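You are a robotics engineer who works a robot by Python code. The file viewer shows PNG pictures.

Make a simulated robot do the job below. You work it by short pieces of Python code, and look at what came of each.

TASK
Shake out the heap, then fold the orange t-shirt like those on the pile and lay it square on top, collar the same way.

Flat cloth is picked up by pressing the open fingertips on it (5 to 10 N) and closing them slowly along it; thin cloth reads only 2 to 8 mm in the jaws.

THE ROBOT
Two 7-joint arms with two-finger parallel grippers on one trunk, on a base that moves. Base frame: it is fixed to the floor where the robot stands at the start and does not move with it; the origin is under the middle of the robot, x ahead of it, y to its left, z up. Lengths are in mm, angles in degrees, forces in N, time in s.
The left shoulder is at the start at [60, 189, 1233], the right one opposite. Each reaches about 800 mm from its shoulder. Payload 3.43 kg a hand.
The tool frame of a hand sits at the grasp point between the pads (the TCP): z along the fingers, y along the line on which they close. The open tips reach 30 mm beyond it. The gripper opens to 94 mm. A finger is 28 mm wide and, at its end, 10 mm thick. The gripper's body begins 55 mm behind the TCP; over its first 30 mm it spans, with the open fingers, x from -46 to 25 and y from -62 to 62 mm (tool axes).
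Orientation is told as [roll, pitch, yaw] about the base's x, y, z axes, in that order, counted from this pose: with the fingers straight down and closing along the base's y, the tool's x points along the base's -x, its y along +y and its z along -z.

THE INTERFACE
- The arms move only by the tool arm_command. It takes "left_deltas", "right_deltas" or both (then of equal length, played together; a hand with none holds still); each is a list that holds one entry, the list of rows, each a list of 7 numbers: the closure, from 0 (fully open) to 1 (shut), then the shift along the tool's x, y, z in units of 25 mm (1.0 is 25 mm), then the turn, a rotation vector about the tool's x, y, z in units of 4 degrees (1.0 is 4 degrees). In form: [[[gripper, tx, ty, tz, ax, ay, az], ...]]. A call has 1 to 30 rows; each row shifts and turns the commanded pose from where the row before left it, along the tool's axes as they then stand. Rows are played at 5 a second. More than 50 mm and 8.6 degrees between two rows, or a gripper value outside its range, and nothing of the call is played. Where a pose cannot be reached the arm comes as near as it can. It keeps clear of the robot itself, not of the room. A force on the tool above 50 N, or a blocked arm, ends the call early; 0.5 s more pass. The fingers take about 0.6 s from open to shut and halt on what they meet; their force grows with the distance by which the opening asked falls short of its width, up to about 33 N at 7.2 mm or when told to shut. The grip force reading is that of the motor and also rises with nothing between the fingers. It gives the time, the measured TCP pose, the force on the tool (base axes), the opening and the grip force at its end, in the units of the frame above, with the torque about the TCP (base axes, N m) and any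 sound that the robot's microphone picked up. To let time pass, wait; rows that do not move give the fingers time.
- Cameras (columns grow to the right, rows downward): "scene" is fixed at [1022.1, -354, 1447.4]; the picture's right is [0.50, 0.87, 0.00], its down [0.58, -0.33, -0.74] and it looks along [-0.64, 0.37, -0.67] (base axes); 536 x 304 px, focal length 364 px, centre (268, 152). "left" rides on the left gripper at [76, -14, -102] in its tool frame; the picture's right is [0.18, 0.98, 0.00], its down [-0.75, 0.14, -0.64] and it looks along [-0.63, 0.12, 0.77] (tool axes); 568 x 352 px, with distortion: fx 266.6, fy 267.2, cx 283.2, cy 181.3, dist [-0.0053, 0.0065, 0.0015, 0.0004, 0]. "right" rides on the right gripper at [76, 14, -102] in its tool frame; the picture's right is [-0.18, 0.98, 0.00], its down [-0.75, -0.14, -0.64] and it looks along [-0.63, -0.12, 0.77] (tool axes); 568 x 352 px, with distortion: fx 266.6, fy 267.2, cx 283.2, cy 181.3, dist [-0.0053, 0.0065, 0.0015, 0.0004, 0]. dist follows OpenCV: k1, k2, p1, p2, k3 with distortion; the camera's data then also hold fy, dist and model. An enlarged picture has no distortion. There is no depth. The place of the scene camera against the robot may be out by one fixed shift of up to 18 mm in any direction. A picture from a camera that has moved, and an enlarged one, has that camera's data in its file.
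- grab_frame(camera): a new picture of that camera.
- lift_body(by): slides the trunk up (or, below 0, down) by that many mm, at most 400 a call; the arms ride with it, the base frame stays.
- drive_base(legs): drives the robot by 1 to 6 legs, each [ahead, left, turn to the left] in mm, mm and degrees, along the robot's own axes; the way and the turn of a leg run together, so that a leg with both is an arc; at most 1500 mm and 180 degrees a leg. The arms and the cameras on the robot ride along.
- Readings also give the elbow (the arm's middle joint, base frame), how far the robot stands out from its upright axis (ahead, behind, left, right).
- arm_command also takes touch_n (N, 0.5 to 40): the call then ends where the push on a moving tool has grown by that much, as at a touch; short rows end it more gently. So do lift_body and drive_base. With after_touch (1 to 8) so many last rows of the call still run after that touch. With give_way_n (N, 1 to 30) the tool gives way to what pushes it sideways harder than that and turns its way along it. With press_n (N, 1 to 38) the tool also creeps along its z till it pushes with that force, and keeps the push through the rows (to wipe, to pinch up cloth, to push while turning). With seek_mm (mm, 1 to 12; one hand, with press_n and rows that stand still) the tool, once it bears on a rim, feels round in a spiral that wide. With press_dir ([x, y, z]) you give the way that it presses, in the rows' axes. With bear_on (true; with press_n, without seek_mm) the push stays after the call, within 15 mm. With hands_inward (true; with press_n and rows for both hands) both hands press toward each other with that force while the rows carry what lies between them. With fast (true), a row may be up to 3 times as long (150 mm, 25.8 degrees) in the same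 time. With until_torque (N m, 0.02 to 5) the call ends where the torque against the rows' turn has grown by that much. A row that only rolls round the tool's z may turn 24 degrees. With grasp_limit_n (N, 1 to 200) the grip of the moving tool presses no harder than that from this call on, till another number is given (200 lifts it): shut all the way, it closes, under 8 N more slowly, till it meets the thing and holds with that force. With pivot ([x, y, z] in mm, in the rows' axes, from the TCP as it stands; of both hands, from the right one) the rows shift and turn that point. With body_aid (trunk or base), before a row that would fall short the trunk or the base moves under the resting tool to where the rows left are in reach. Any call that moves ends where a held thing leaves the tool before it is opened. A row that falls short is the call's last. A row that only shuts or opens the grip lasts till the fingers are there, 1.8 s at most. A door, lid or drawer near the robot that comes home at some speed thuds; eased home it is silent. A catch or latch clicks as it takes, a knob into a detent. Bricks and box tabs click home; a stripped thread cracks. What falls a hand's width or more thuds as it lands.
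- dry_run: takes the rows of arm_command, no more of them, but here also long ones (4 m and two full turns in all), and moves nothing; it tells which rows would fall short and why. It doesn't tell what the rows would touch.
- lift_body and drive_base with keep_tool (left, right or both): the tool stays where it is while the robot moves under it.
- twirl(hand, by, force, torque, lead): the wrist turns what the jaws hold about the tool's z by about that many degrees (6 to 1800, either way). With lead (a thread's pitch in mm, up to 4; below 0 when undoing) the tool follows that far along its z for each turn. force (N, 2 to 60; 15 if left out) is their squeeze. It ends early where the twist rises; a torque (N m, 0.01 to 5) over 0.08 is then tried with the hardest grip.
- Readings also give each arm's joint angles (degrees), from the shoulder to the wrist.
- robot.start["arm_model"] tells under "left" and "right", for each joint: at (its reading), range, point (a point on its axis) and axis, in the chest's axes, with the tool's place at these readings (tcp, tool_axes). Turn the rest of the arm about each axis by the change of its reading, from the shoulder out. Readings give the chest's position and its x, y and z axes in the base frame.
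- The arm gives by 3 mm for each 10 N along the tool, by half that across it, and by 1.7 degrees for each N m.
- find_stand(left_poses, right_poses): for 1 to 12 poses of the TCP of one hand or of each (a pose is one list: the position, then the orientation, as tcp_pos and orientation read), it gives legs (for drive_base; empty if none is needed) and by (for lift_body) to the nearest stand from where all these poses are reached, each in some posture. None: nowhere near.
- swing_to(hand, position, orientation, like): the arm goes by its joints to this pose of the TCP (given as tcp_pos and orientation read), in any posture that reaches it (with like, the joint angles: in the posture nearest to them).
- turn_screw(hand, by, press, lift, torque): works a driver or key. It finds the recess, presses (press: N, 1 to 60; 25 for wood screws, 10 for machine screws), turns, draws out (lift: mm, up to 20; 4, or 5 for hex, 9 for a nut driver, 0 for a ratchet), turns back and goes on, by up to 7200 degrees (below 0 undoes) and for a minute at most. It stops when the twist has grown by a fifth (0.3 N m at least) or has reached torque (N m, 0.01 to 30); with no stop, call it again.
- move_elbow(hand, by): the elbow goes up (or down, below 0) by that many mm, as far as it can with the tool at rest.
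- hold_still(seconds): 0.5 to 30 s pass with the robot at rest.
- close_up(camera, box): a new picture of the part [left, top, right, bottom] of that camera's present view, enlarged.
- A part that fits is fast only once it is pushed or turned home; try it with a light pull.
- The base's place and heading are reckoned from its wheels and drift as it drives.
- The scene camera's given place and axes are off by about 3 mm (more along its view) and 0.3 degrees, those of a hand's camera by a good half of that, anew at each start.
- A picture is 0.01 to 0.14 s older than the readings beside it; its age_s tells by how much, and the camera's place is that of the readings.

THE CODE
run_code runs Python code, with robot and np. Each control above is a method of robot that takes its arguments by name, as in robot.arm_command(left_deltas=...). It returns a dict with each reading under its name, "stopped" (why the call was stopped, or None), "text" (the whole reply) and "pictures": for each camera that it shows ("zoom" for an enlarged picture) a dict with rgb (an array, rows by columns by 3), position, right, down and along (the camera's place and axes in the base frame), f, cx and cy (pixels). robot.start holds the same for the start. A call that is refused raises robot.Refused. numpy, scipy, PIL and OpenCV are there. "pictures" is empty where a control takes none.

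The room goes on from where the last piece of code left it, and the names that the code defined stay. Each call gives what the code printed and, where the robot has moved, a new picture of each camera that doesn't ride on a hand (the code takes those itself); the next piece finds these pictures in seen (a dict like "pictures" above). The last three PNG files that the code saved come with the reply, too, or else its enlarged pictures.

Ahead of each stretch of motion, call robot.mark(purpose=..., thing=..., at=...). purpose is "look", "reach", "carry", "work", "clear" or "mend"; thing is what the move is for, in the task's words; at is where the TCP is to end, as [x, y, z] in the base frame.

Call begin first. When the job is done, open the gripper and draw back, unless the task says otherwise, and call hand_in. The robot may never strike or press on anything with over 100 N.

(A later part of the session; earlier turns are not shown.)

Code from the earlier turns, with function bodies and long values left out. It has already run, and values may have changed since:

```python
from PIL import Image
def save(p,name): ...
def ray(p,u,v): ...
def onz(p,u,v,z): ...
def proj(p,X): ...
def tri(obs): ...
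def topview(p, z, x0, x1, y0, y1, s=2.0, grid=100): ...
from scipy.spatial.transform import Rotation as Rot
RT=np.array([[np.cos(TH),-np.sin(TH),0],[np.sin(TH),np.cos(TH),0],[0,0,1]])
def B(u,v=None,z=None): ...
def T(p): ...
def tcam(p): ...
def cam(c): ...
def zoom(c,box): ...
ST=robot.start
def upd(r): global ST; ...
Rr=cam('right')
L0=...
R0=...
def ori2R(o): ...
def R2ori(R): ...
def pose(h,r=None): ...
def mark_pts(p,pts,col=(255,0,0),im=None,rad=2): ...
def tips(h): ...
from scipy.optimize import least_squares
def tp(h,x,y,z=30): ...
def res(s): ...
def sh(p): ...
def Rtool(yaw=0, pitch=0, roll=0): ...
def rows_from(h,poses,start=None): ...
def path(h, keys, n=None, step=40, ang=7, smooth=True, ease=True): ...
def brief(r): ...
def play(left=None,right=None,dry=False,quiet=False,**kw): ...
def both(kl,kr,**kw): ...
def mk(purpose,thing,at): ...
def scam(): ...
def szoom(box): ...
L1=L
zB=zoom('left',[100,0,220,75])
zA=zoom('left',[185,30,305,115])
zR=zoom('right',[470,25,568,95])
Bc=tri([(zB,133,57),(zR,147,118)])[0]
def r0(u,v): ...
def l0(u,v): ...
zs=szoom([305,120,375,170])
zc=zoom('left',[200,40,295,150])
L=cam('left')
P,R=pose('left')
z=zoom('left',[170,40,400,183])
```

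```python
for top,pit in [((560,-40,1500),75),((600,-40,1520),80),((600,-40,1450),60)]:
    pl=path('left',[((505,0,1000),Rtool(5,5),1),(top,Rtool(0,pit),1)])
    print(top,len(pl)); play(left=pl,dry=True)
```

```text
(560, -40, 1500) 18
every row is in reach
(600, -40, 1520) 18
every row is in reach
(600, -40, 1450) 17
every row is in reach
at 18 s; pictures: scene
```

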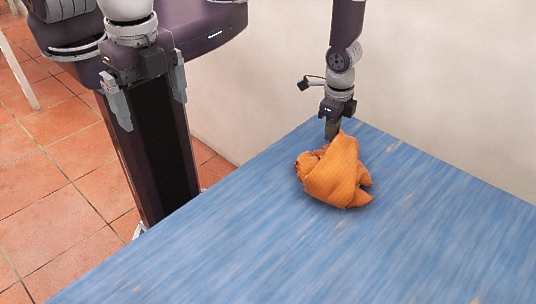

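```python
mk('work','shake out the heap',(600,-80,1520))
pl=path('left',[((510,-5,1000),Rtool(5,5),1),((600,-80,1520),Rtool(-8,78),1)])
play(left=pl)
save(cam('right'),'right.png');save(cam('left'),'left.png')
```

```text
t 22.4 stop None
 left P [ 597.9  -81.3 1520.2] z-axis [ 0.97 -0.14 -0.21] y-axis [0.14 0.99 0.  ] F [-0.3 -2.8  0.5] w 6.2 gf 32.8 J [-4, -16, 4, 106, 22, 8, -22]
 right P [ 406.9 -408.2 1111.5] z-axis [ 0.  0. -1.] y-axis [0.01 1.   0.  ] F [0.  0.1 0.1] w 94.0 gf 0.1 J [-1, -6, 27, 128, 0, 31, 1]
 chest [ 108. -221. 1236.] ["left joints allow a turn about the tool's z of: [150.0, -200.0]"]
at 23 s; pictures: scene, right.png, left.png
```

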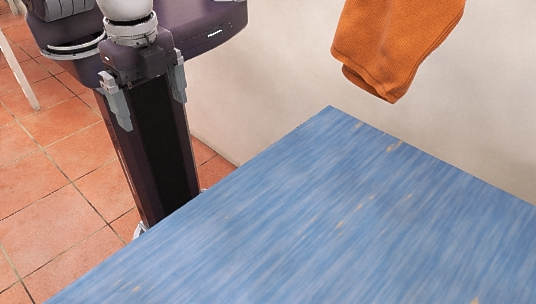

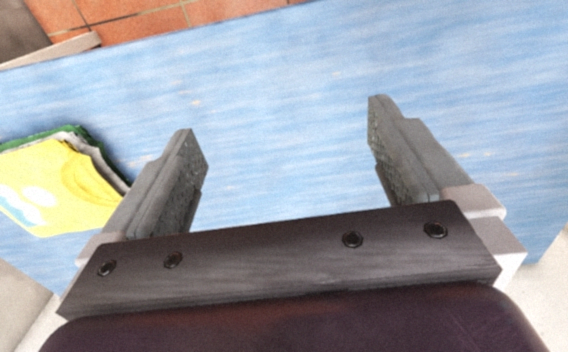

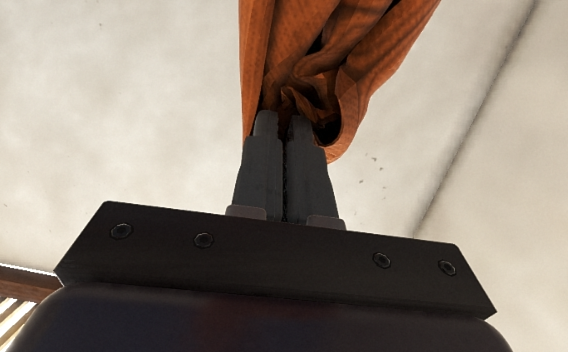

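```python
P,R=pose('left')
up=np.array([0,0,1.])
seq=[(P+up*d,R,1) for d in (-70,-70,10,10,-70,-70,10,10,-70,-70,0,0)]
play(left=seq,fast=True)
upd(robot.hold_still(seconds=1.5))
save(szoom([290,0,520,130]),'a.png')
```

```text
t 25.9 stop None
 left P [ 598.1  -81.4 1491.8] z-axis [ 0.97 -0.13 -0.21] y-axis [0.14 0.99 0.  ] F [-0.6 -2.7  0.6] w 6.2 gf 33.0 J [-5, -18, 8, 110, 59, 3, -60]
 right P [ 407.  -408.2 1111.4] z-axis [ 0.  0. -1.] y-axis [0.01 1.   0.  ] F [-0.1  0.1  0.2] w 94.0 gf 0.0 J [-1, -6, 26, 129, 0, 31, 1]
 chest [ 109. -221. 1235.] ['left hand out of reach, approached as far as the arm can: row 1 (row 1: joint 2 at its end (1 is at the shoulder); short by 42.0 mm and 0.0 degrees)', "left joints allow a turn about the tool's z of: [130.0, -260.0]"]
at 28 s; pictures: scene, a.png
```

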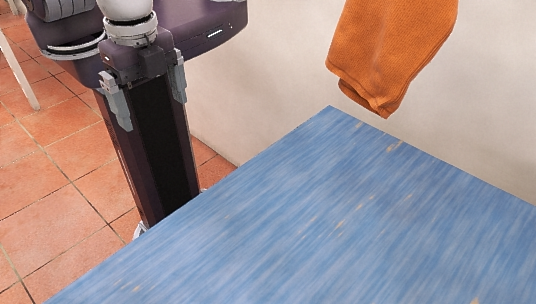

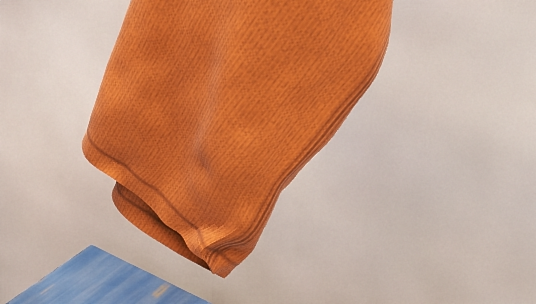

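```python
for pos,yw,pit in [((470,-400,1260),55,65),((500,-440,1260),60,65),((520,-440,1260),70,62)]:
    pr=path('right',[(pos,Rtool(yw,pit),0.0)])
    print(pos,len(pr)); play(right=pr,dry=True)
S=scam()
for zz in (950,975,1000,1025): print(zz,onz(S,387,118,zz).round(),onz(S,326,64,zz+50).round())
```

```text
(470, -400, 1260) 13
right hand would fall short: row 11, 12, 13 (row 11: joint 4, 6 at its end (1 is at the shoulder); short by 13.0 mm and 7.0 degrees; another posture of the arm reaches the last pose; with body_aid the robot looks for a place from which the rows are in reach)
(500, -440, 1260) 14
right hand would fall short: row 11, 12, 13, 14 (row 11: joint 6 at its end (1 is at the shoulder); short by 14.0 mm and 7.0 degrees; another posture of the arm reaches the last pose; with body_aid the robot looks for a place from which the rows are in reach)
(520, -440, 1260) 15
right hand would fall short: row 11, 12, 13, 14, 15 (row 11: joint 6 at its end (1 is at the shoulder); short by 13.0 mm and 6.0 degrees; another posture of the arm reaches the last pose; with body_aid the robot looks for a place from which the rows are in reach)
950 [621.  20. 950.] [ 428.   46. 1000.]
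975 [635. -13. 975.] [ 454.    7. 1025.]
1000 [ 648.  -47. 1000.] [ 480.  -32. 1050.]
1025 [ 661.  -81. 1025.] [ 506.  -72. 1075.]
at 28 s; pictures: scene
```

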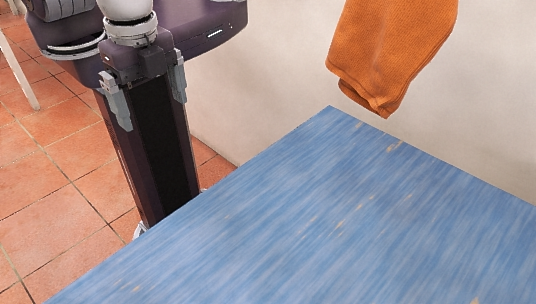

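```python
for mid,pos,yw,pit in [((470,-420,1170),(480,-420,1260),55,65),((490,-420,1170),(500,-440,1260),60,65),((490,-420,1150),(480,-400,1240),50,70)]:
    pr=path('right',[(mid,Rtool(0,55),0),(pos,Rtool(yw,pit),0.0)])
    print(pos,len(pr)); play(right=pr,dry=True)
```

```text
(480, -420, 1260) 17
right hand would fall short: row 8, 9 (row 8: joint 2, 4 at its end (1 is at the shoulder); short by 5.0 mm and 4.0 degrees; another posture of the arm reaches the last pose; with body_aid the robot looks for a place from which the rows are in reach)
(500, -440, 1260) 18
every row is in reach
(480, -400, 1240) 17
every row is in reach
at 28 s; pictures: scene
```

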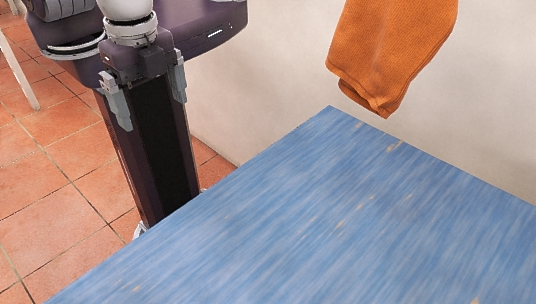

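```python
mk('reach','second corner of the hanging t-shirt',(510,-430,1240))
pr=path('right',[((510,-425,1160),Rtool(5,55),0),((510,-430,1240),Rtool(60,66),0.0)])
play(right=pr)
Rr=cam('right');Image.fromarray(Rr['rgb'][::-1,::-1]).resize((1136,704),Image.LANCZOS).save('right.png')
```

```text
t 30.1 stop None
 left P [ 597.6  -81.4 1491.8] z-axis [ 0.97 -0.13 -0.21] y-axis [0.14 0.99 0.  ] F [-0.5 -2.7  0.5] w 6.2 gf 32.9 J [-5, -17, 6, 111, 59, 3, -59]
 right P [ 480.4 -419.  1134. ] z-axis [ 0.49  0.03 -0.87] y-axis [-0.04  1.    0.01] F [0. 0. 0.] w 94.0 gf 0.0 J [3, -17, 37, 128, 47, 5, -52]
 chest [ 108. -222. 1234.] ['right hand out of reach, approached as far as the arm can: row 5 (row 5: joint 2 at its end (1 is at the shoulder); short by 5.0 mm and 2.0 degrees)', "right joints allow a turn about the tool's z of: [320.0, -130.0]"]
at 31 s; pictures: scene, right.png
```

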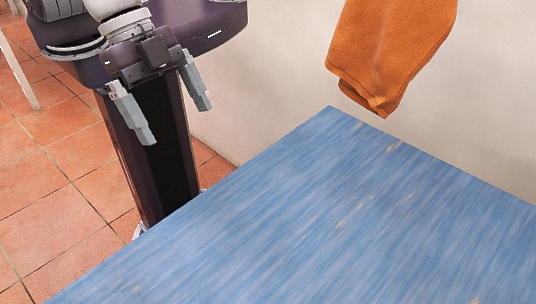

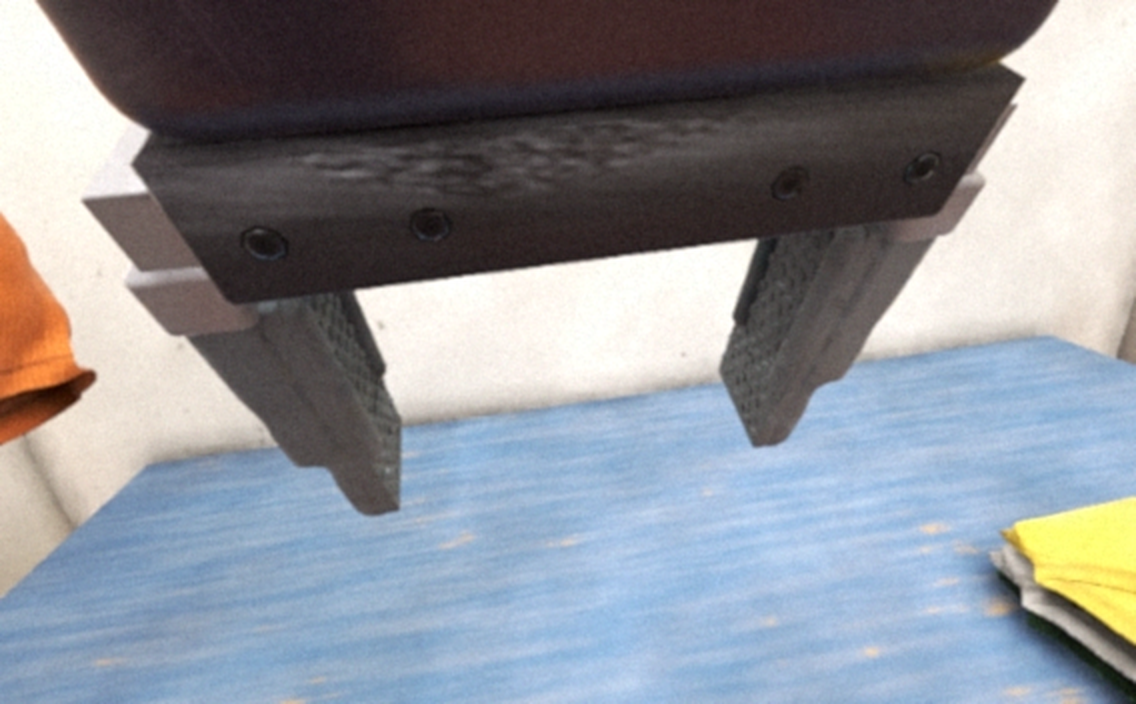

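```python
AM=robot.start['arm_model']
def chest(r=None):
    r=r or ST
    return T(r['chest position']), RT.T@np.array(r['chest axes']).T
def fk(h,q,ch=None,pts=False):
    m=AM[h]; C,CR=ch or chest()
    R=np.eye(3);t=np.zeros(3);out=[]
    for i in range(7):
        p=np.array(m['point'][i]);a=np.array(m['axis'][i]);a=a/np.linalg.norm(a)
        out.append(C+CR@(R@p+t))
        Ri=Rot.from_rotvec(a*np.radians(q[i]-m['at'][i])).as_matrix()
        t=t+R@(p-Ri@p);R=R@Ri
    P=C+CR@(R@np.array(m['tcp'])+t); RR=CR@R@np.array(m['tool_axes']).T
    return (P,RR,np.array(out)) if pts else (P,RR)
def ik(h,P,R,q0,ch=None,marg=3):
    rg=np.array(AM[h]['range']);lo=rg[:,0]+marg;hi=rg[:,1]-marg
    q0=np.clip(np.array(q0,float),lo+.01,hi-.01)
    def f(q):
        p,r=fk(h,q,ch)
        return np.r_[p-P,np.degrees(Rot.from_matrix(r.T@R).as_rotvec())*3,(q-q0)*0.02]
    o=least_squares(f,q0,bounds=(lo,hi),max_nfev=60)
    e=f(o.x); return o.x,np.linalg.norm(e[:3]),np.linalg.norm(e[3:6])/3
for h in ('left','right'):
    print(fk(h,ST[h+'_joint angles'])[0].round(1),pose(h)[0].round(1))
for pos,yw,pit in [((510,-430,1240),60,66),((540,-400,1240),60,66)]:
  for q0 in ([-30,0,30,100,60,-80,-30],[-30,0,30,100,-60,-80,30],[-30,0,30,100,90,50,-90]):
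    q,e1,e2=ik('right',np.array(pos),Rtool(yw,pit),q0);print(pos,q.round(),round(e1,1),round(e2,1))
```

```text
[ 595.9  -81.7 1492.2] [ 597.6  -81.4 1491.8]
[ 479.3 -419.1 1135.5] [ 480.4 -419.  1134. ]
(510, -430, 1240) [  35.    5.   22.  115. -109.  -74.   39.] 0.0 0.0
(510, -430, 1240) [  35.    0.   31.  110. -110.  -75.   41.] 0.0 0.0
(510, -430, 1240) [  27.   13.  -12.  142.   78.   52. -140.] 18.2 17.5
(540, -400, 1240) [  28.    8.   20.  114. -104.  -70.   41.] 0.0 0.0
(540, -400, 1240) [  28.    2.   30.  108. -105.  -71.   43.] 0.0 0.0
(540, -400, 1240) [  21.   17.  -12.  138.   82.   52. -139.] 13.2 14.1
at 31 s; pictures: none, as the robot has not moved
```

```python
def swing(h,P,R,like=None):
    kw=dict(hand=h,position=B(P).tolist(),orientation=R2ori(RT@R).tolist())
    if like is not None: kw['like']=[float(x) for x in like]
    r=upd(robot.swing_to(**kw)); brief(r); return r
def flip(p,name,s=2):
    im=Image.fromarray(p['rgb'][::-1,::-1]); im.resize((im.width*s,im.height*s),Image.LANCZOS).save(name)
swing('right',(530,-420,1240),Rtool(64,66),[32,2,30,108,-107,-73,42])
Rr=cam('right');flip(Rr,'right.png')
```

```text
t 33.9 stop None
 left P [ 598.   -81.8 1491.9] z-axis [ 0.97 -0.13 -0.21] y-axis [0.14 0.99 0.01] F [-0.4 -2.6  0.6] w 6.2 gf 32.8 J [-5, -16, 5, 112, 58, 3, -59]
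 right P [ 530.  -420.6 1239.4] z-axis [ 0.4   0.82 -0.41] y-axis [-0.9   0.44  0.  ] F [ 0.4 -0.  -0.3] w 94.0 gf 0.1 J [32, 6, 27, 107, -111, -76, 42]
 chest [ 109. -222. 1233.] []
at 34 s; pictures: scene, right.png
```

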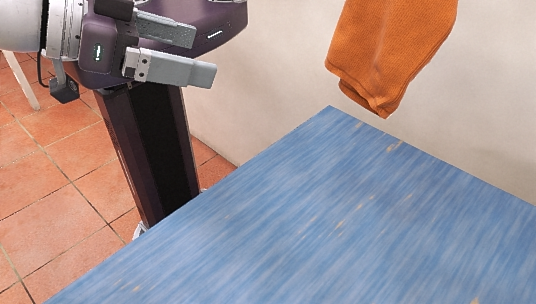

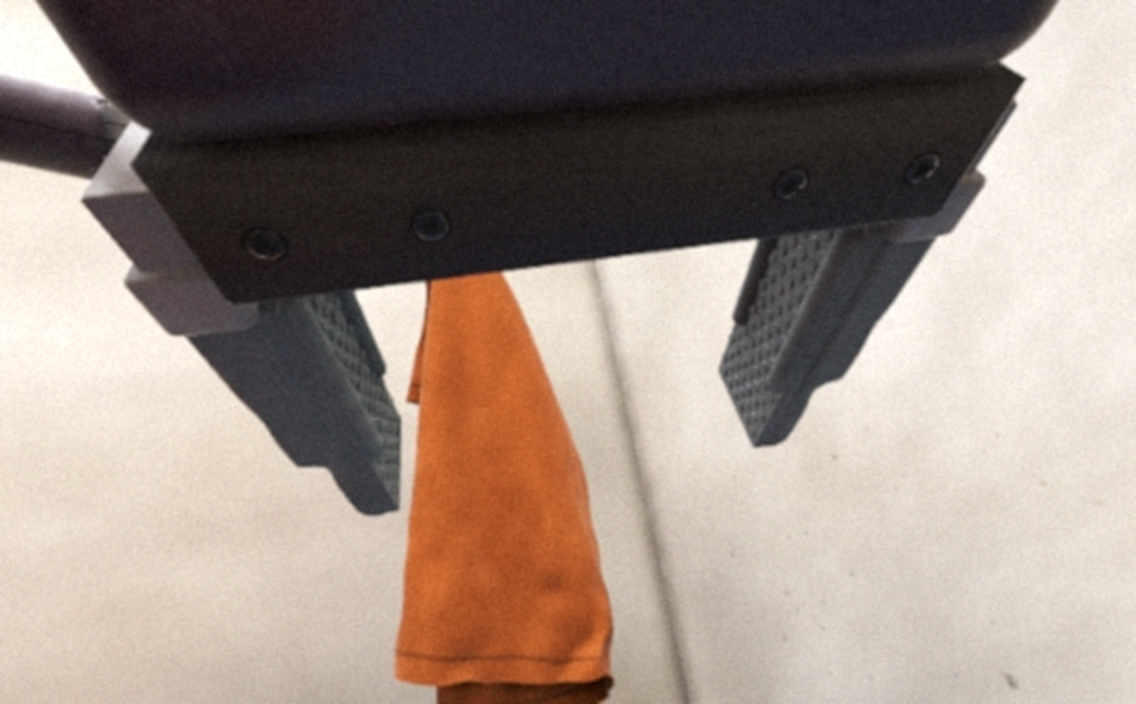

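```python
za=zoom('right',[230,0,400,105]);flip(za,'a.png',1)
zb=zoom('right',[270,110,400,215]);flip(zb,'b.png',1)
S=scam()
def uf(u,v,s=2): return 567.5-(u+.5)/s, 351.5-(v+.5)/s
print(tri([(Rr,*uf(397,680)),(S,326,65)]))
print(tri([(Rr,*uf(612,682)),(S,387,118)]))
for uv in [(410,402),(430,280),(500,272),(580,460)]:
    o,d=ray(Rr,*uf(*uv)); t=(-80-o[1])/d[1]; print(uv,(o+t*d).round())
L=cam('left');z=zoom('left',[200,0,460,170]);flip(z,'c.png',1)
```

```text
(array([ 547.06318949, -133.17089504, 1114.35242987]), [1.8605153142443447, 1.860515314244402])
(array([ 690.07665198, -152.97177652, 1076.03573365]), [1.7760212430039841, 1.7760212430040743])
(410, 402) [ 585.  -80. 1305.]
(430, 280) [ 614.  -80. 1418.]
(500, 272) [ 686.  -80. 1431.]
(580, 460) [ 742.  -80. 1237.]
at 37 s; pictures: a.png, b.png, c.png
```

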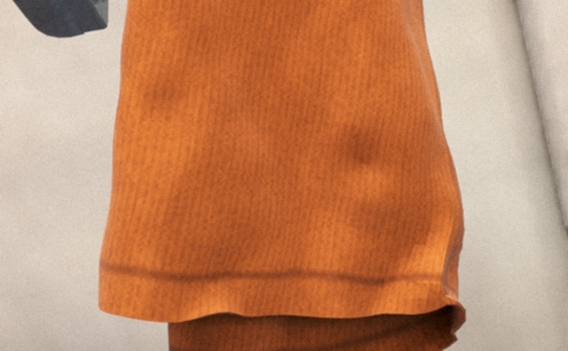

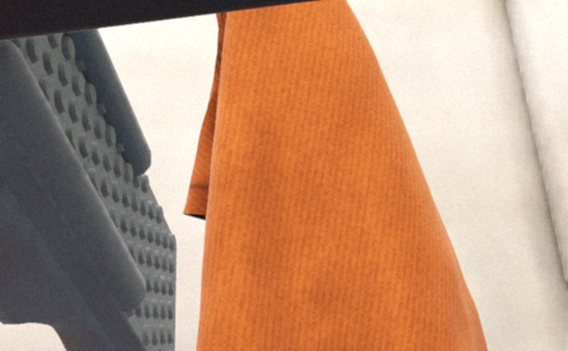

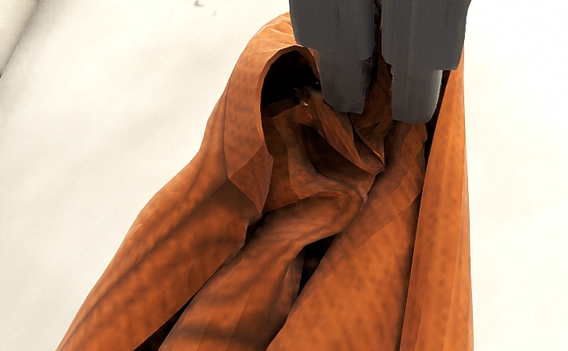

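```python
def bright(p,g=0.6):
    q=dict(p);q['rgb']=(255*(p['rgb']/255.)**g).astype(np.uint8);return q
z=zoom('left',[215,0,455,170]);flip(bright(z),'a.png',2)
z=zoom('left',[250,60,380,160]);flip(bright(z),'b.png',1)
z=szoom([310,0,480,125]);Image.fromarray(z['rgb']).resize((1072,608),Image.LANCZOS).save('c.png')
```

```text
at 37 s; pictures: a.png, b.png, c.png
```

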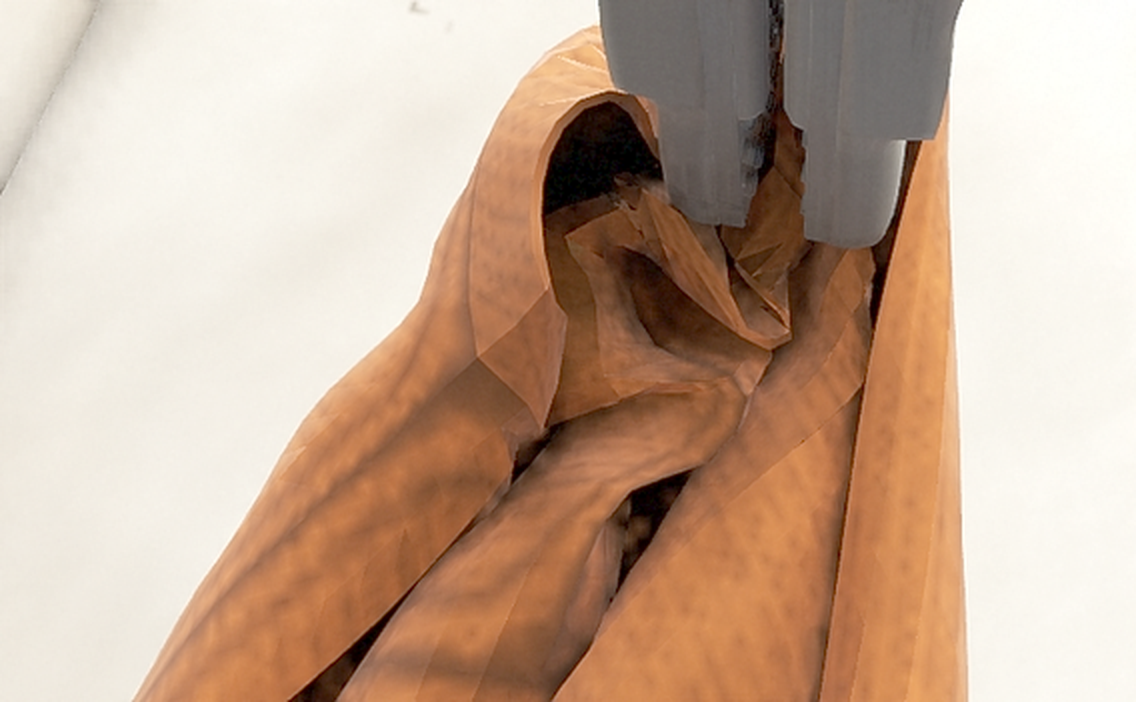

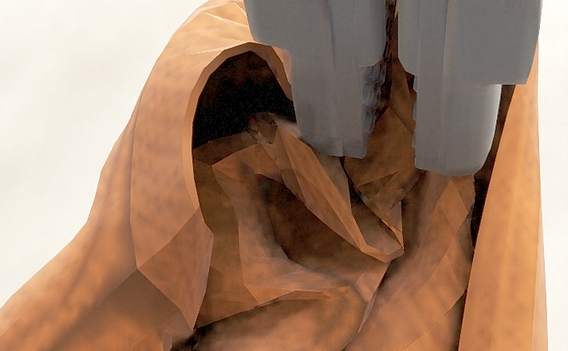

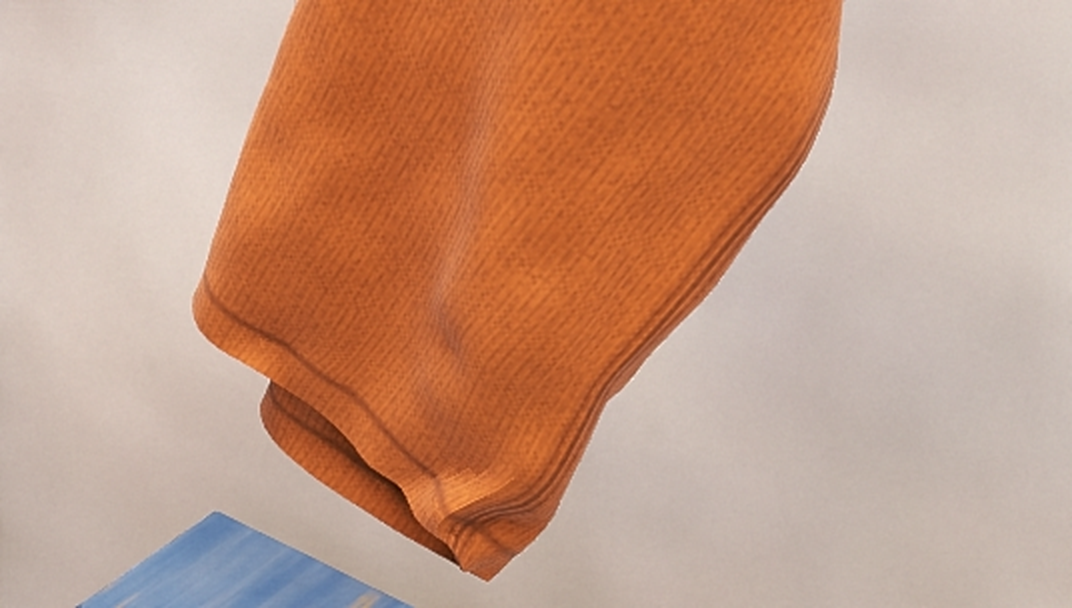

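```python
z=szoom([345,70,435,125]);Image.fromarray(bright(z,.8)['rgb']).resize((1072,608),Image.LANCZOS).save('a.png')
z=zoom('right',[245,0,340,59]);flip(bright(z,.8),'b.png',2)
z=szoom([400,0,490,70]);Image.fromarray(bright(z,.8)['rgb']).resize((1072,608),Image.LANCZOS).save('c.png')
```

```text
at 37 s; pictures: a.png, b.png, c.png
```

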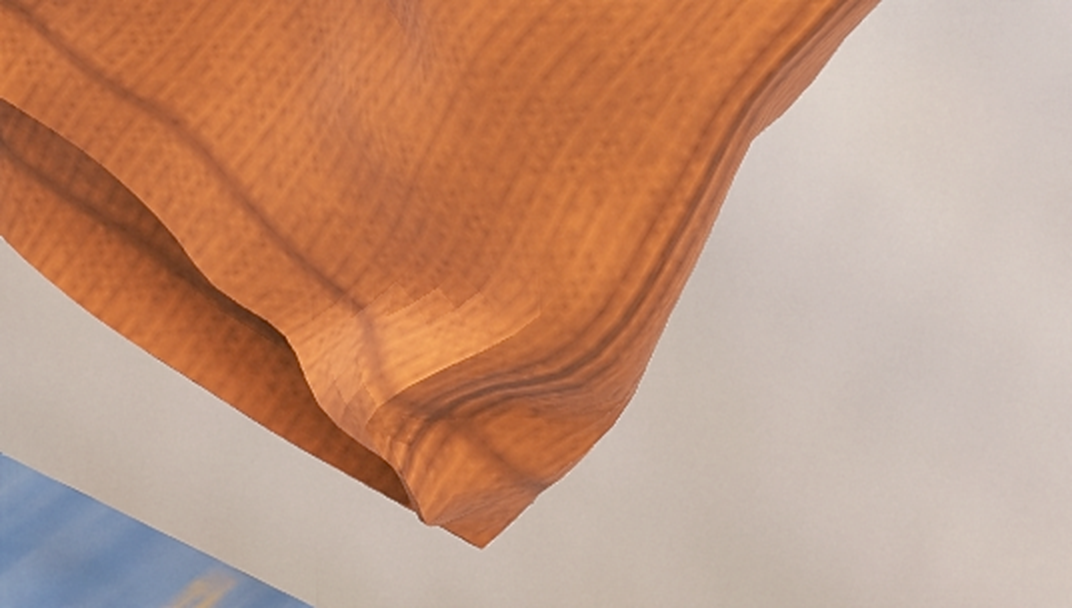

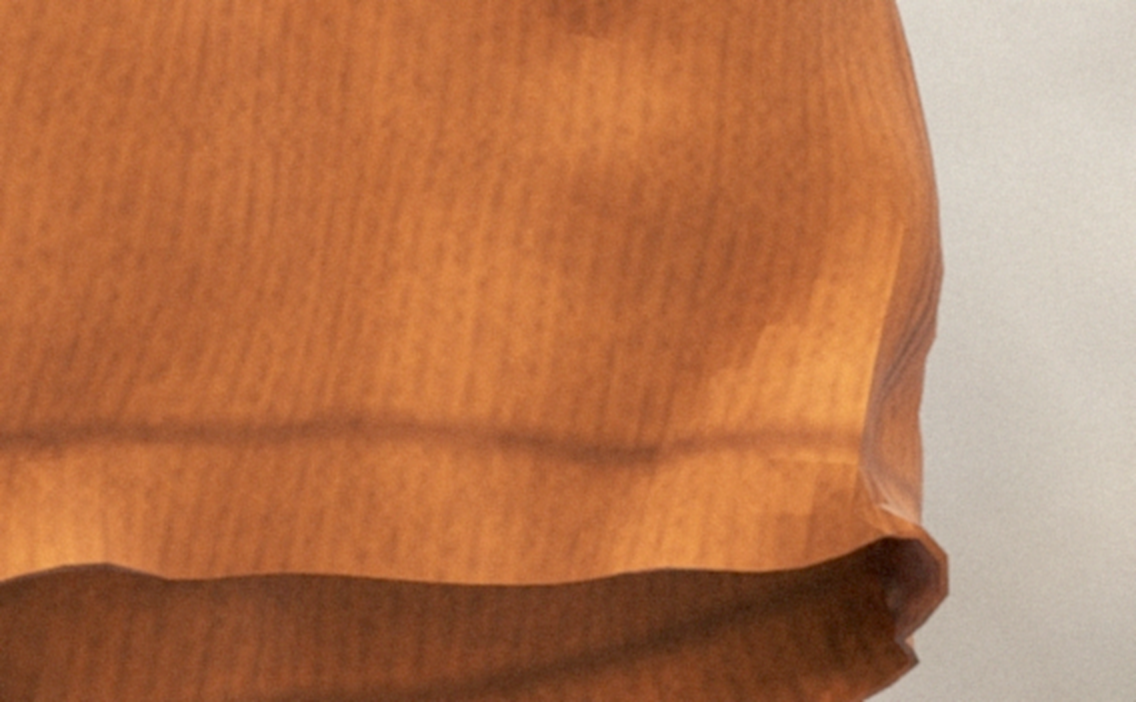

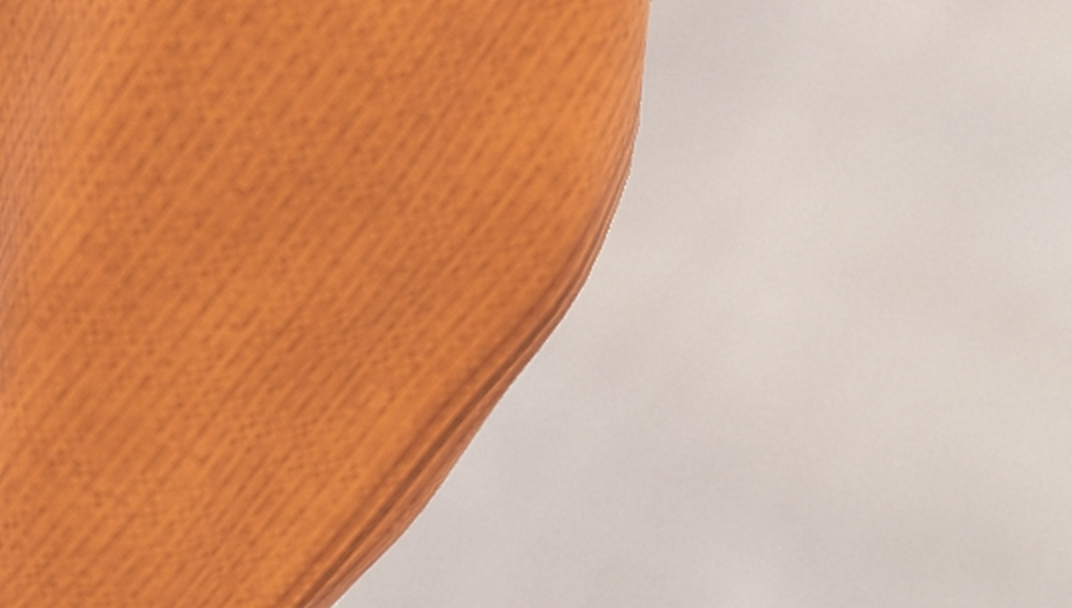

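```python
def simjoints(h,poses,q0=None,ch=None):
    q=np.array(q0 if q0 is not None else ST[h+'_joint angles'],float);out=[]
    for P,R,g in poses:
        q,e1,e2=ik(h,np.array(P),R,q,ch);out.append((q.round().astype(int).tolist(),round(e1,1),round(e2,1)))
    return out
pl=path('left',[((600,-110,1470),Rtool(-35,70),1),((570,-150,1400),Rtool(-80,62),1)])
for o in simjoints('left',pl): print(o)
play(left=pl,dry=True)
```

```text
([-3, -15, 4, 112, 69, 8, -71], np.float64(0.0), np.float64(0.0))
([1, -14, 5, 109, 72, 18, -76], np.float64(0.0), np.float64(0.0))
([4, -12, 5, 107, 72, 27, -79], np.float64(0.0), np.float64(0.0))
([6, -10, 4, 105, 71, 36, -81], np.float64(0.0), np.float64(0.0))
([8, -7, 4, 103, 71, 44, -83], np.float64(0.0), np.float64(0.0))
([10, -5, 5, 100, 71, 51, -87], np.float64(0.0), np.float64(0.0))
([9, 5, -12, 110, 71, 52, -91], np.float64(4.5), np.float64(3.7))
([7, 5, -12, 111, 71, 52, -94], np.float64(9.6), np.float64(7.8))
([6, 5, -12, 113, 70, 52, -97], np.float64(14.5), np.float64(11.9))
([4, 6, -12, 114, 68, 52, -100], np.float64(19.3), np.float64(15.7))
([3, 6, -12, 115, 67, 52, -103], np.float64(23.9), np.float64(19.5))
([2, 6, -12, 116, 66, 52, -105], np.float64(26.2), np.float64(21.2))
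left hand would fall short: row 7, 8, 9, 10, 11, 12 (row 7: joint 6 at its end (1 is at the shoulder); short by 4.0 mm and 3.0 degrees; another posture of the arm reaches the last pose; with body_aid the robot looks for a place from which the rows are in reach)
at 37 s; pictures: scene
```

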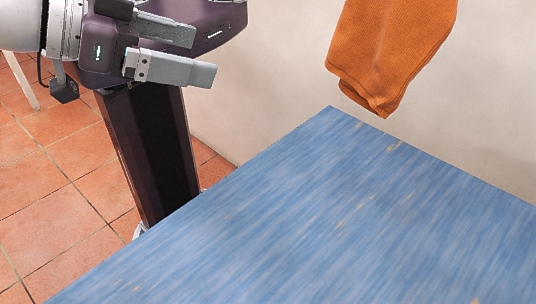

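```python
Pt,Rt=np.array((590,-110,1400.)),Rtool(-75,66)
q,e1,e2=ik('left',Pt,Rt,[20,0,10,100,-109,-70,90]);print(q.round(),e1,e2)
q0=np.array(ST['left_joint angles'])
for t in np.linspace(0,1,9):
    p,r,pts=fk('left',q0+(q-q0)*t,pts=True);print(p.round(),r[:,2].round(2),r[:,1].round(2),pts[5].round())
```

```text
[  16.   11.    8.   87. -113.  -84.   75.] 0.0021681342071900953 0.0015721988845805509
[ 596.  -82. 1492.] [ 0.97 -0.13 -0.21] [0.14 0.99 0.01] [ 397.  -54. 1534.]
[ 623.  -38. 1516.] [ 1.    0.04 -0.08] [-0.03  0.99  0.11] [ 418.  -45. 1533.]
[ 642.  -16. 1552.] [0.99 0.08 0.11] [-0.1   0.98  0.18] [ 439.  -34. 1529.]
[ 655.  -22. 1584.] [ 0.96 -0.01  0.29] [-0.06  0.97  0.25] [ 459.  -20. 1525.]
[ 662.  -51. 1598.] [ 0.9  -0.22  0.38] [0.09 0.94 0.34] [ 478.   -5. 1519.]
[ 661.  -88. 1582.] [ 0.8  -0.48  0.34] [0.33 0.84 0.42] [ 496.   11. 1512.]
[ 650. -119. 1538.] [ 0.67 -0.72  0.16] [0.61 0.66 0.43] [ 513.   30. 1504.]
[ 626. -129. 1472.] [ 0.48 -0.87 -0.11] [0.85 0.43 0.3 ] [ 528.   50. 1494.]
[ 590. -110. 1400.] [ 0.24 -0.88 -0.41] [ 0.97  0.26 -0.  ] [ 542.   71. 1483.]
at 37 s; pictures: none, as the robot has not moved
```

```python
Pt,Rt=np.array((590,-100,1350.)),Rtool(-75,66)
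q,e1,e2=ik('left',Pt,Rt,q)
mk('work','shake out the heap: turn the hem corner to the right hand',Pt)
swing('left',Pt,Rt,q)
upd(robot.hold_still(seconds=1.5))
Rr=cam('right');flip(Rr,'right.png')
z=szoom([230,0,520,165]);Image.fromarray(bright(z,.8)['rgb']).resize((1072,608),Image.LANCZOS).save('a.png')
```

```text
Traceback (most recent call last):
  File "code30", line 5, in <module>
    swing('left',Pt,Rt,q)
    ~~~~~^^^^^^^^^^^^^^^^
  File "code24", line 5, in swing
    r=upd(robot.swing_to(**kw)); brief(r); return r
          ~~~~~~~~~~~~~~^^^^^^
Refused: it found no way there; nothing moved
at 37 s; pictures: scene
```

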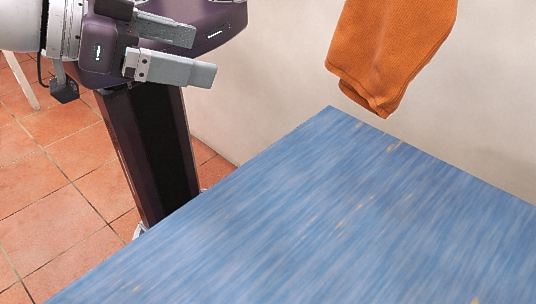

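```python
def jpath(h,qs,g,step=35,ang=6.5):
    qs=[np.array(ST[h+'_joint angles'],float)]+[np.array(x,float) for x in qs]
    dense=[qs[0]]
    for a,b in zip(qs[:-1],qs[1:]):
        dense+=[a+(b-a)*t for t in np.linspace(0,1,41)[1:]]
    ps=[fk(h,x) for x in dense]
    P,R=pose(h); dP=P-ps[0][0]
    c=[0]
    for a,b in zip(ps[:-1],ps[1:]): c.append(c[-1]+max(np.linalg.norm(a[0]-b[0])/step,np.degrees(Rot.from_matrix(a[1].T@b[1]).magnitude())/ang,1e-6))
    n=int(np.ceil(c[-1])); out=[]
    D=np.array(dense)
    for t in np.linspace(0,c[-1],n+1)[1:]:
        x=[np.interp(t,c,D[:,i]) for i in range(7)]; p,r=fk(h,x); out.append((p+dP,r,g))
    return out
print(q.round())
for mid in ([[-2,-8,8,112,50,-14,-52],[3,-2,10,112,-30,-28,25]],[[-2,-8,8,112,20,-14,-22],[3,-2,10,112,-50,-28,45]]):
    pl=jpath('left',mid+[q],1)
    print(len(pl),[p[0].round().astype(int).tolist() for p in pl[::3]])
    play(left=pl,dry=True)
```

```text
[  18.   12.   12.   91. -113.  -82.   66.]
18 [[616, -60, 1472], [662, -19, 1442], [676, -64, 1426], [678, -94, 1441], [656, -116, 1419], [620, -114, 1378]]
every row is in reach
16 [[617, -61, 1473], [665, -58, 1437], [667, -94, 1410], [662, -115, 1411], [633, -119, 1385], [592, -100, 1350]]
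every row is in reach
at 37 s; pictures: scene
```

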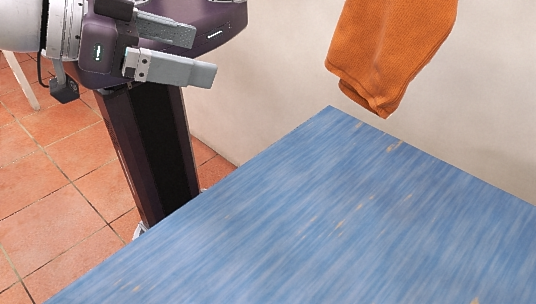

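```python
mk('work','shake out the heap: turn the hem corner to the right hand',Pt)
play(left=pl)
upd(robot.hold_still(seconds=1.5))
Rr=cam('right');flip(Rr,'right.png')
z=szoom([230,0,520,165]);Image.fromarray(bright(z,.8)['rgb']).resize((1072,608),Image.LANCZOS).save('a.png')
```

```text
t 40.9 stop None
 left P [ 591.4  -99.1 1349.8] z-axis [ 0.24 -0.88 -0.41] y-axis [ 0.97  0.26 -0.  ] F [-0.6 -1.4 -0.7] w 6.2 gf 32.8 J [18, 13, 11, 93, -112, -81, 65]
 right P [ 530.6 -419.8 1239.7] z-axis [ 0.4   0.82 -0.41] y-axis [-0.9   0.44  0.  ] F [ 0.3 -0.1  0.1] w 94.0 gf 0.2 J [32, 4, 31, 104, -111, -76, 42]
 chest [ 110. -222. 1238.] ["left joints allow a turn about the tool's z of: [240.0, -100.0]"]
at 44 s; pictures: scene, right.png, a.png
```

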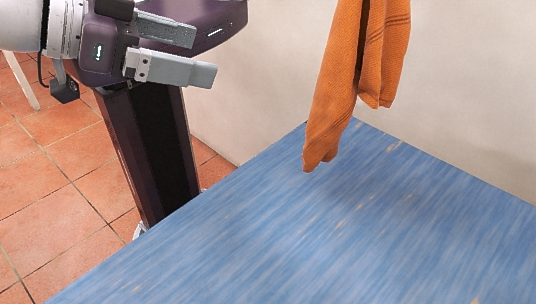

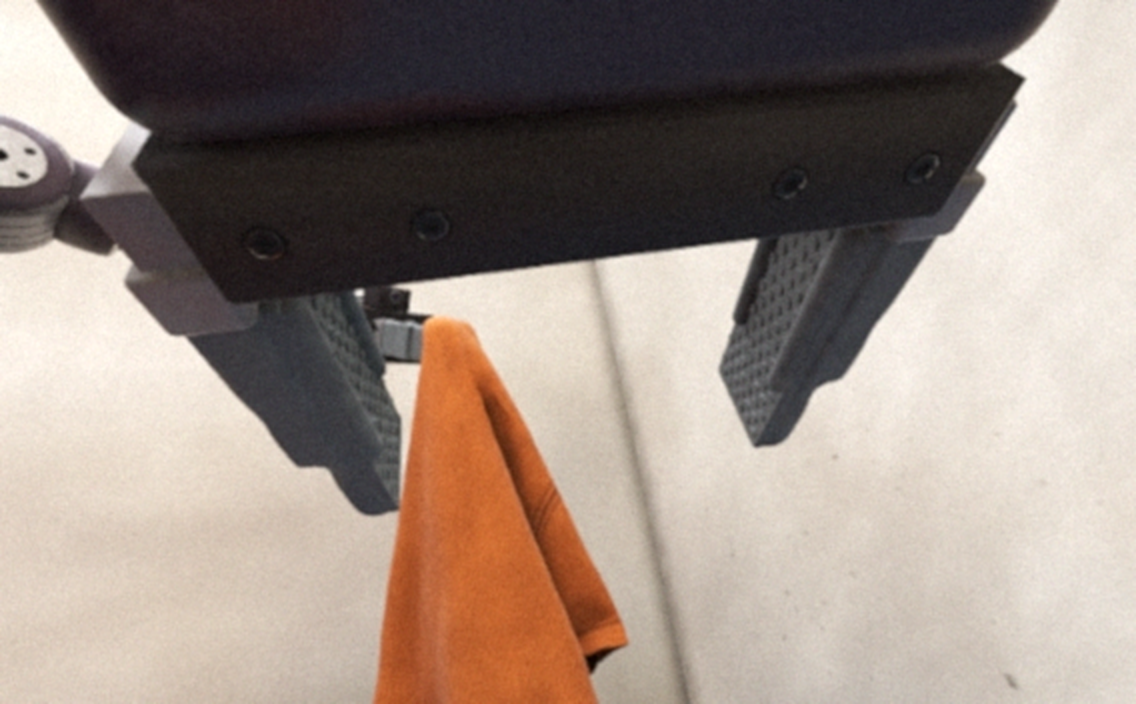

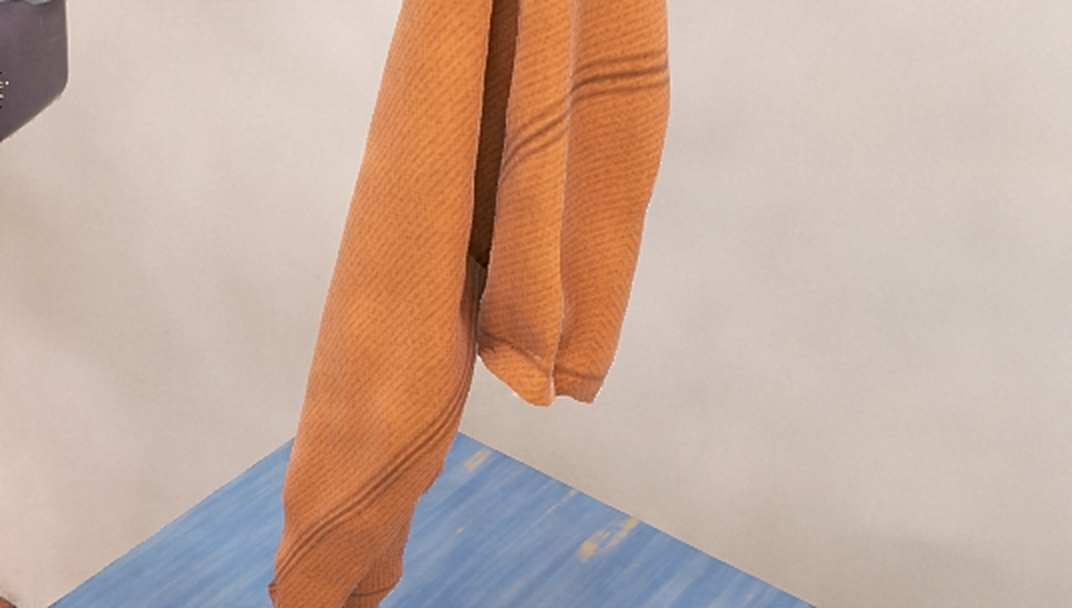

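```python
z=szoom([270,80,410,180]);Image.fromarray(bright(z,.8)['rgb']).resize((1072,608),Image.LANCZOS).save('a.png')
z=zoom('right',[240,0,400,200]);flip(bright(z,.8),'b.png',2)
z=cam('left');flip(bright(z,.7),'c.png',2)
S=scam()
print(tri([(Rr,*uf(627,643)),(S,391,108)]),tri([(Rr,*uf(627,643)),(S,378,109)]))
```

```text
(array([ 698.02211425, -167.22851077, 1103.70798439]), [4.354540488602398, 4.354540488602419]) (array([ 686.17953818, -186.7382962 , 1108.15852927]), [2.594632243962793, 2.594632243962647])
at 45 s; pictures: a.png, b.png, c.png
```

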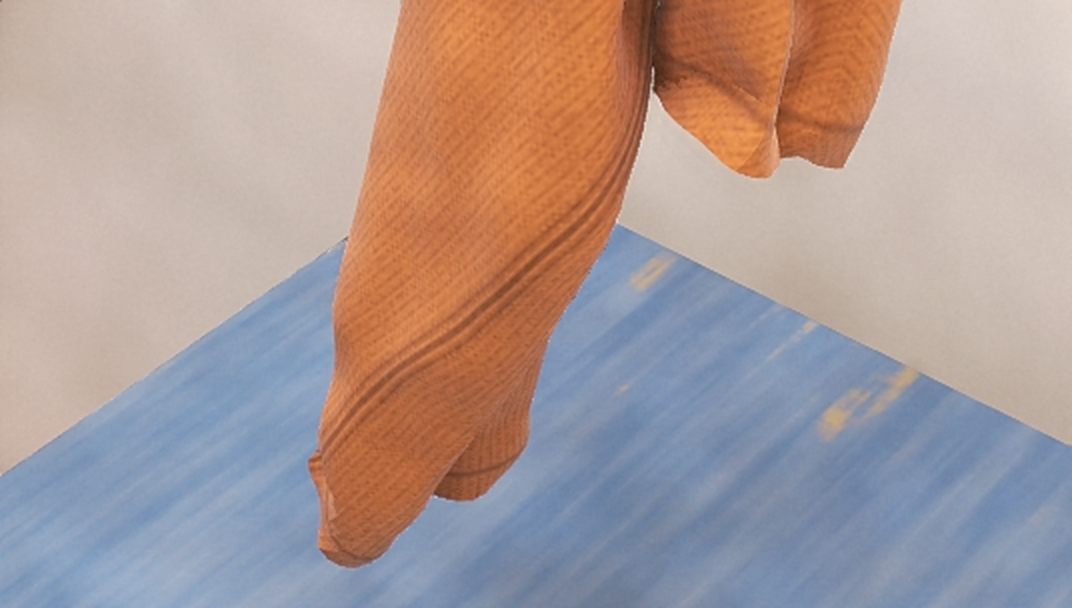

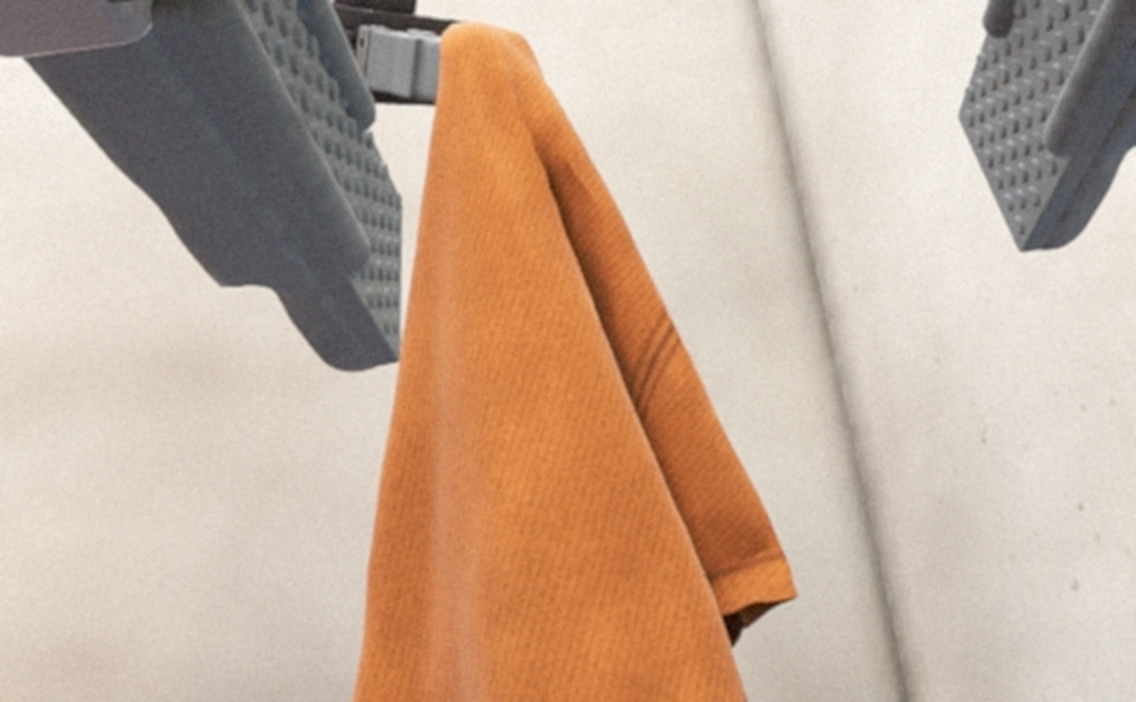

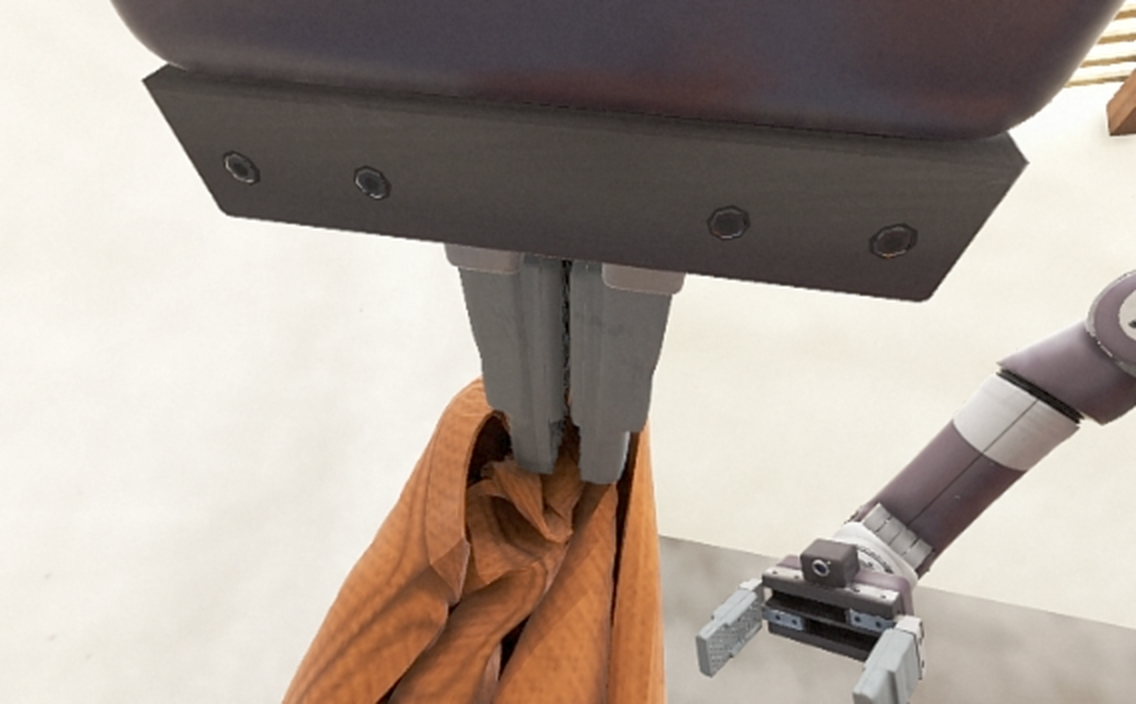

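```python
def go(dryfirst=True,**kw):
    seqs={h:kw[h] for h in ('left','right') if h in kw}
    import io,contextlib
    buf=io.StringIO()
    with contextlib.redirect_stdout(buf): r=play(dry=True,**seqs)
    if 'every row is in reach' not in r['text']:
        print('NOT RUN:',r['text']); return None
    return play(**kw)
mk('reach','hem corner of the hanging t-shirt',(555,-340,975))
pr=path('right',[((555,-345,975),Rtool(86,76),0.15)])
go(right=pr)
Rr=cam('right');flip(bright(Rr,.8),'right.png')
zs=szoom([275,120,365,180]);Image.fromarray(bright(zs,.8)['rgb']).resize((1072,608),Image.LANCZOS).save('a.png')
```

```text
t 47.4 stop None
 left P [ 591.3  -99.6 1349.8] z-axis [ 0.24 -0.88 -0.41] y-axis [ 0.97  0.26 -0.  ] F [-0.7 -1.2 -0.8] w 6.2 gf 33.1 J [18, 12, 12, 93, -112, -81, 64]
 right P [ 554.7 -345.3  974.7] z-axis [ 0.07  0.97 -0.24] y-axis [-1.    0.08  0.  ] F [ 0.1 -0.1  0. ] w 80.0 gf 0.0 J [19, 57, 38, 69, -108, -81, 15]
 chest [ 110. -221. 1238.] ["right joints allow a turn about the tool's z of: [160.0, -200.0]"]
at 48 s; pictures: scene, right.png, a.png
```

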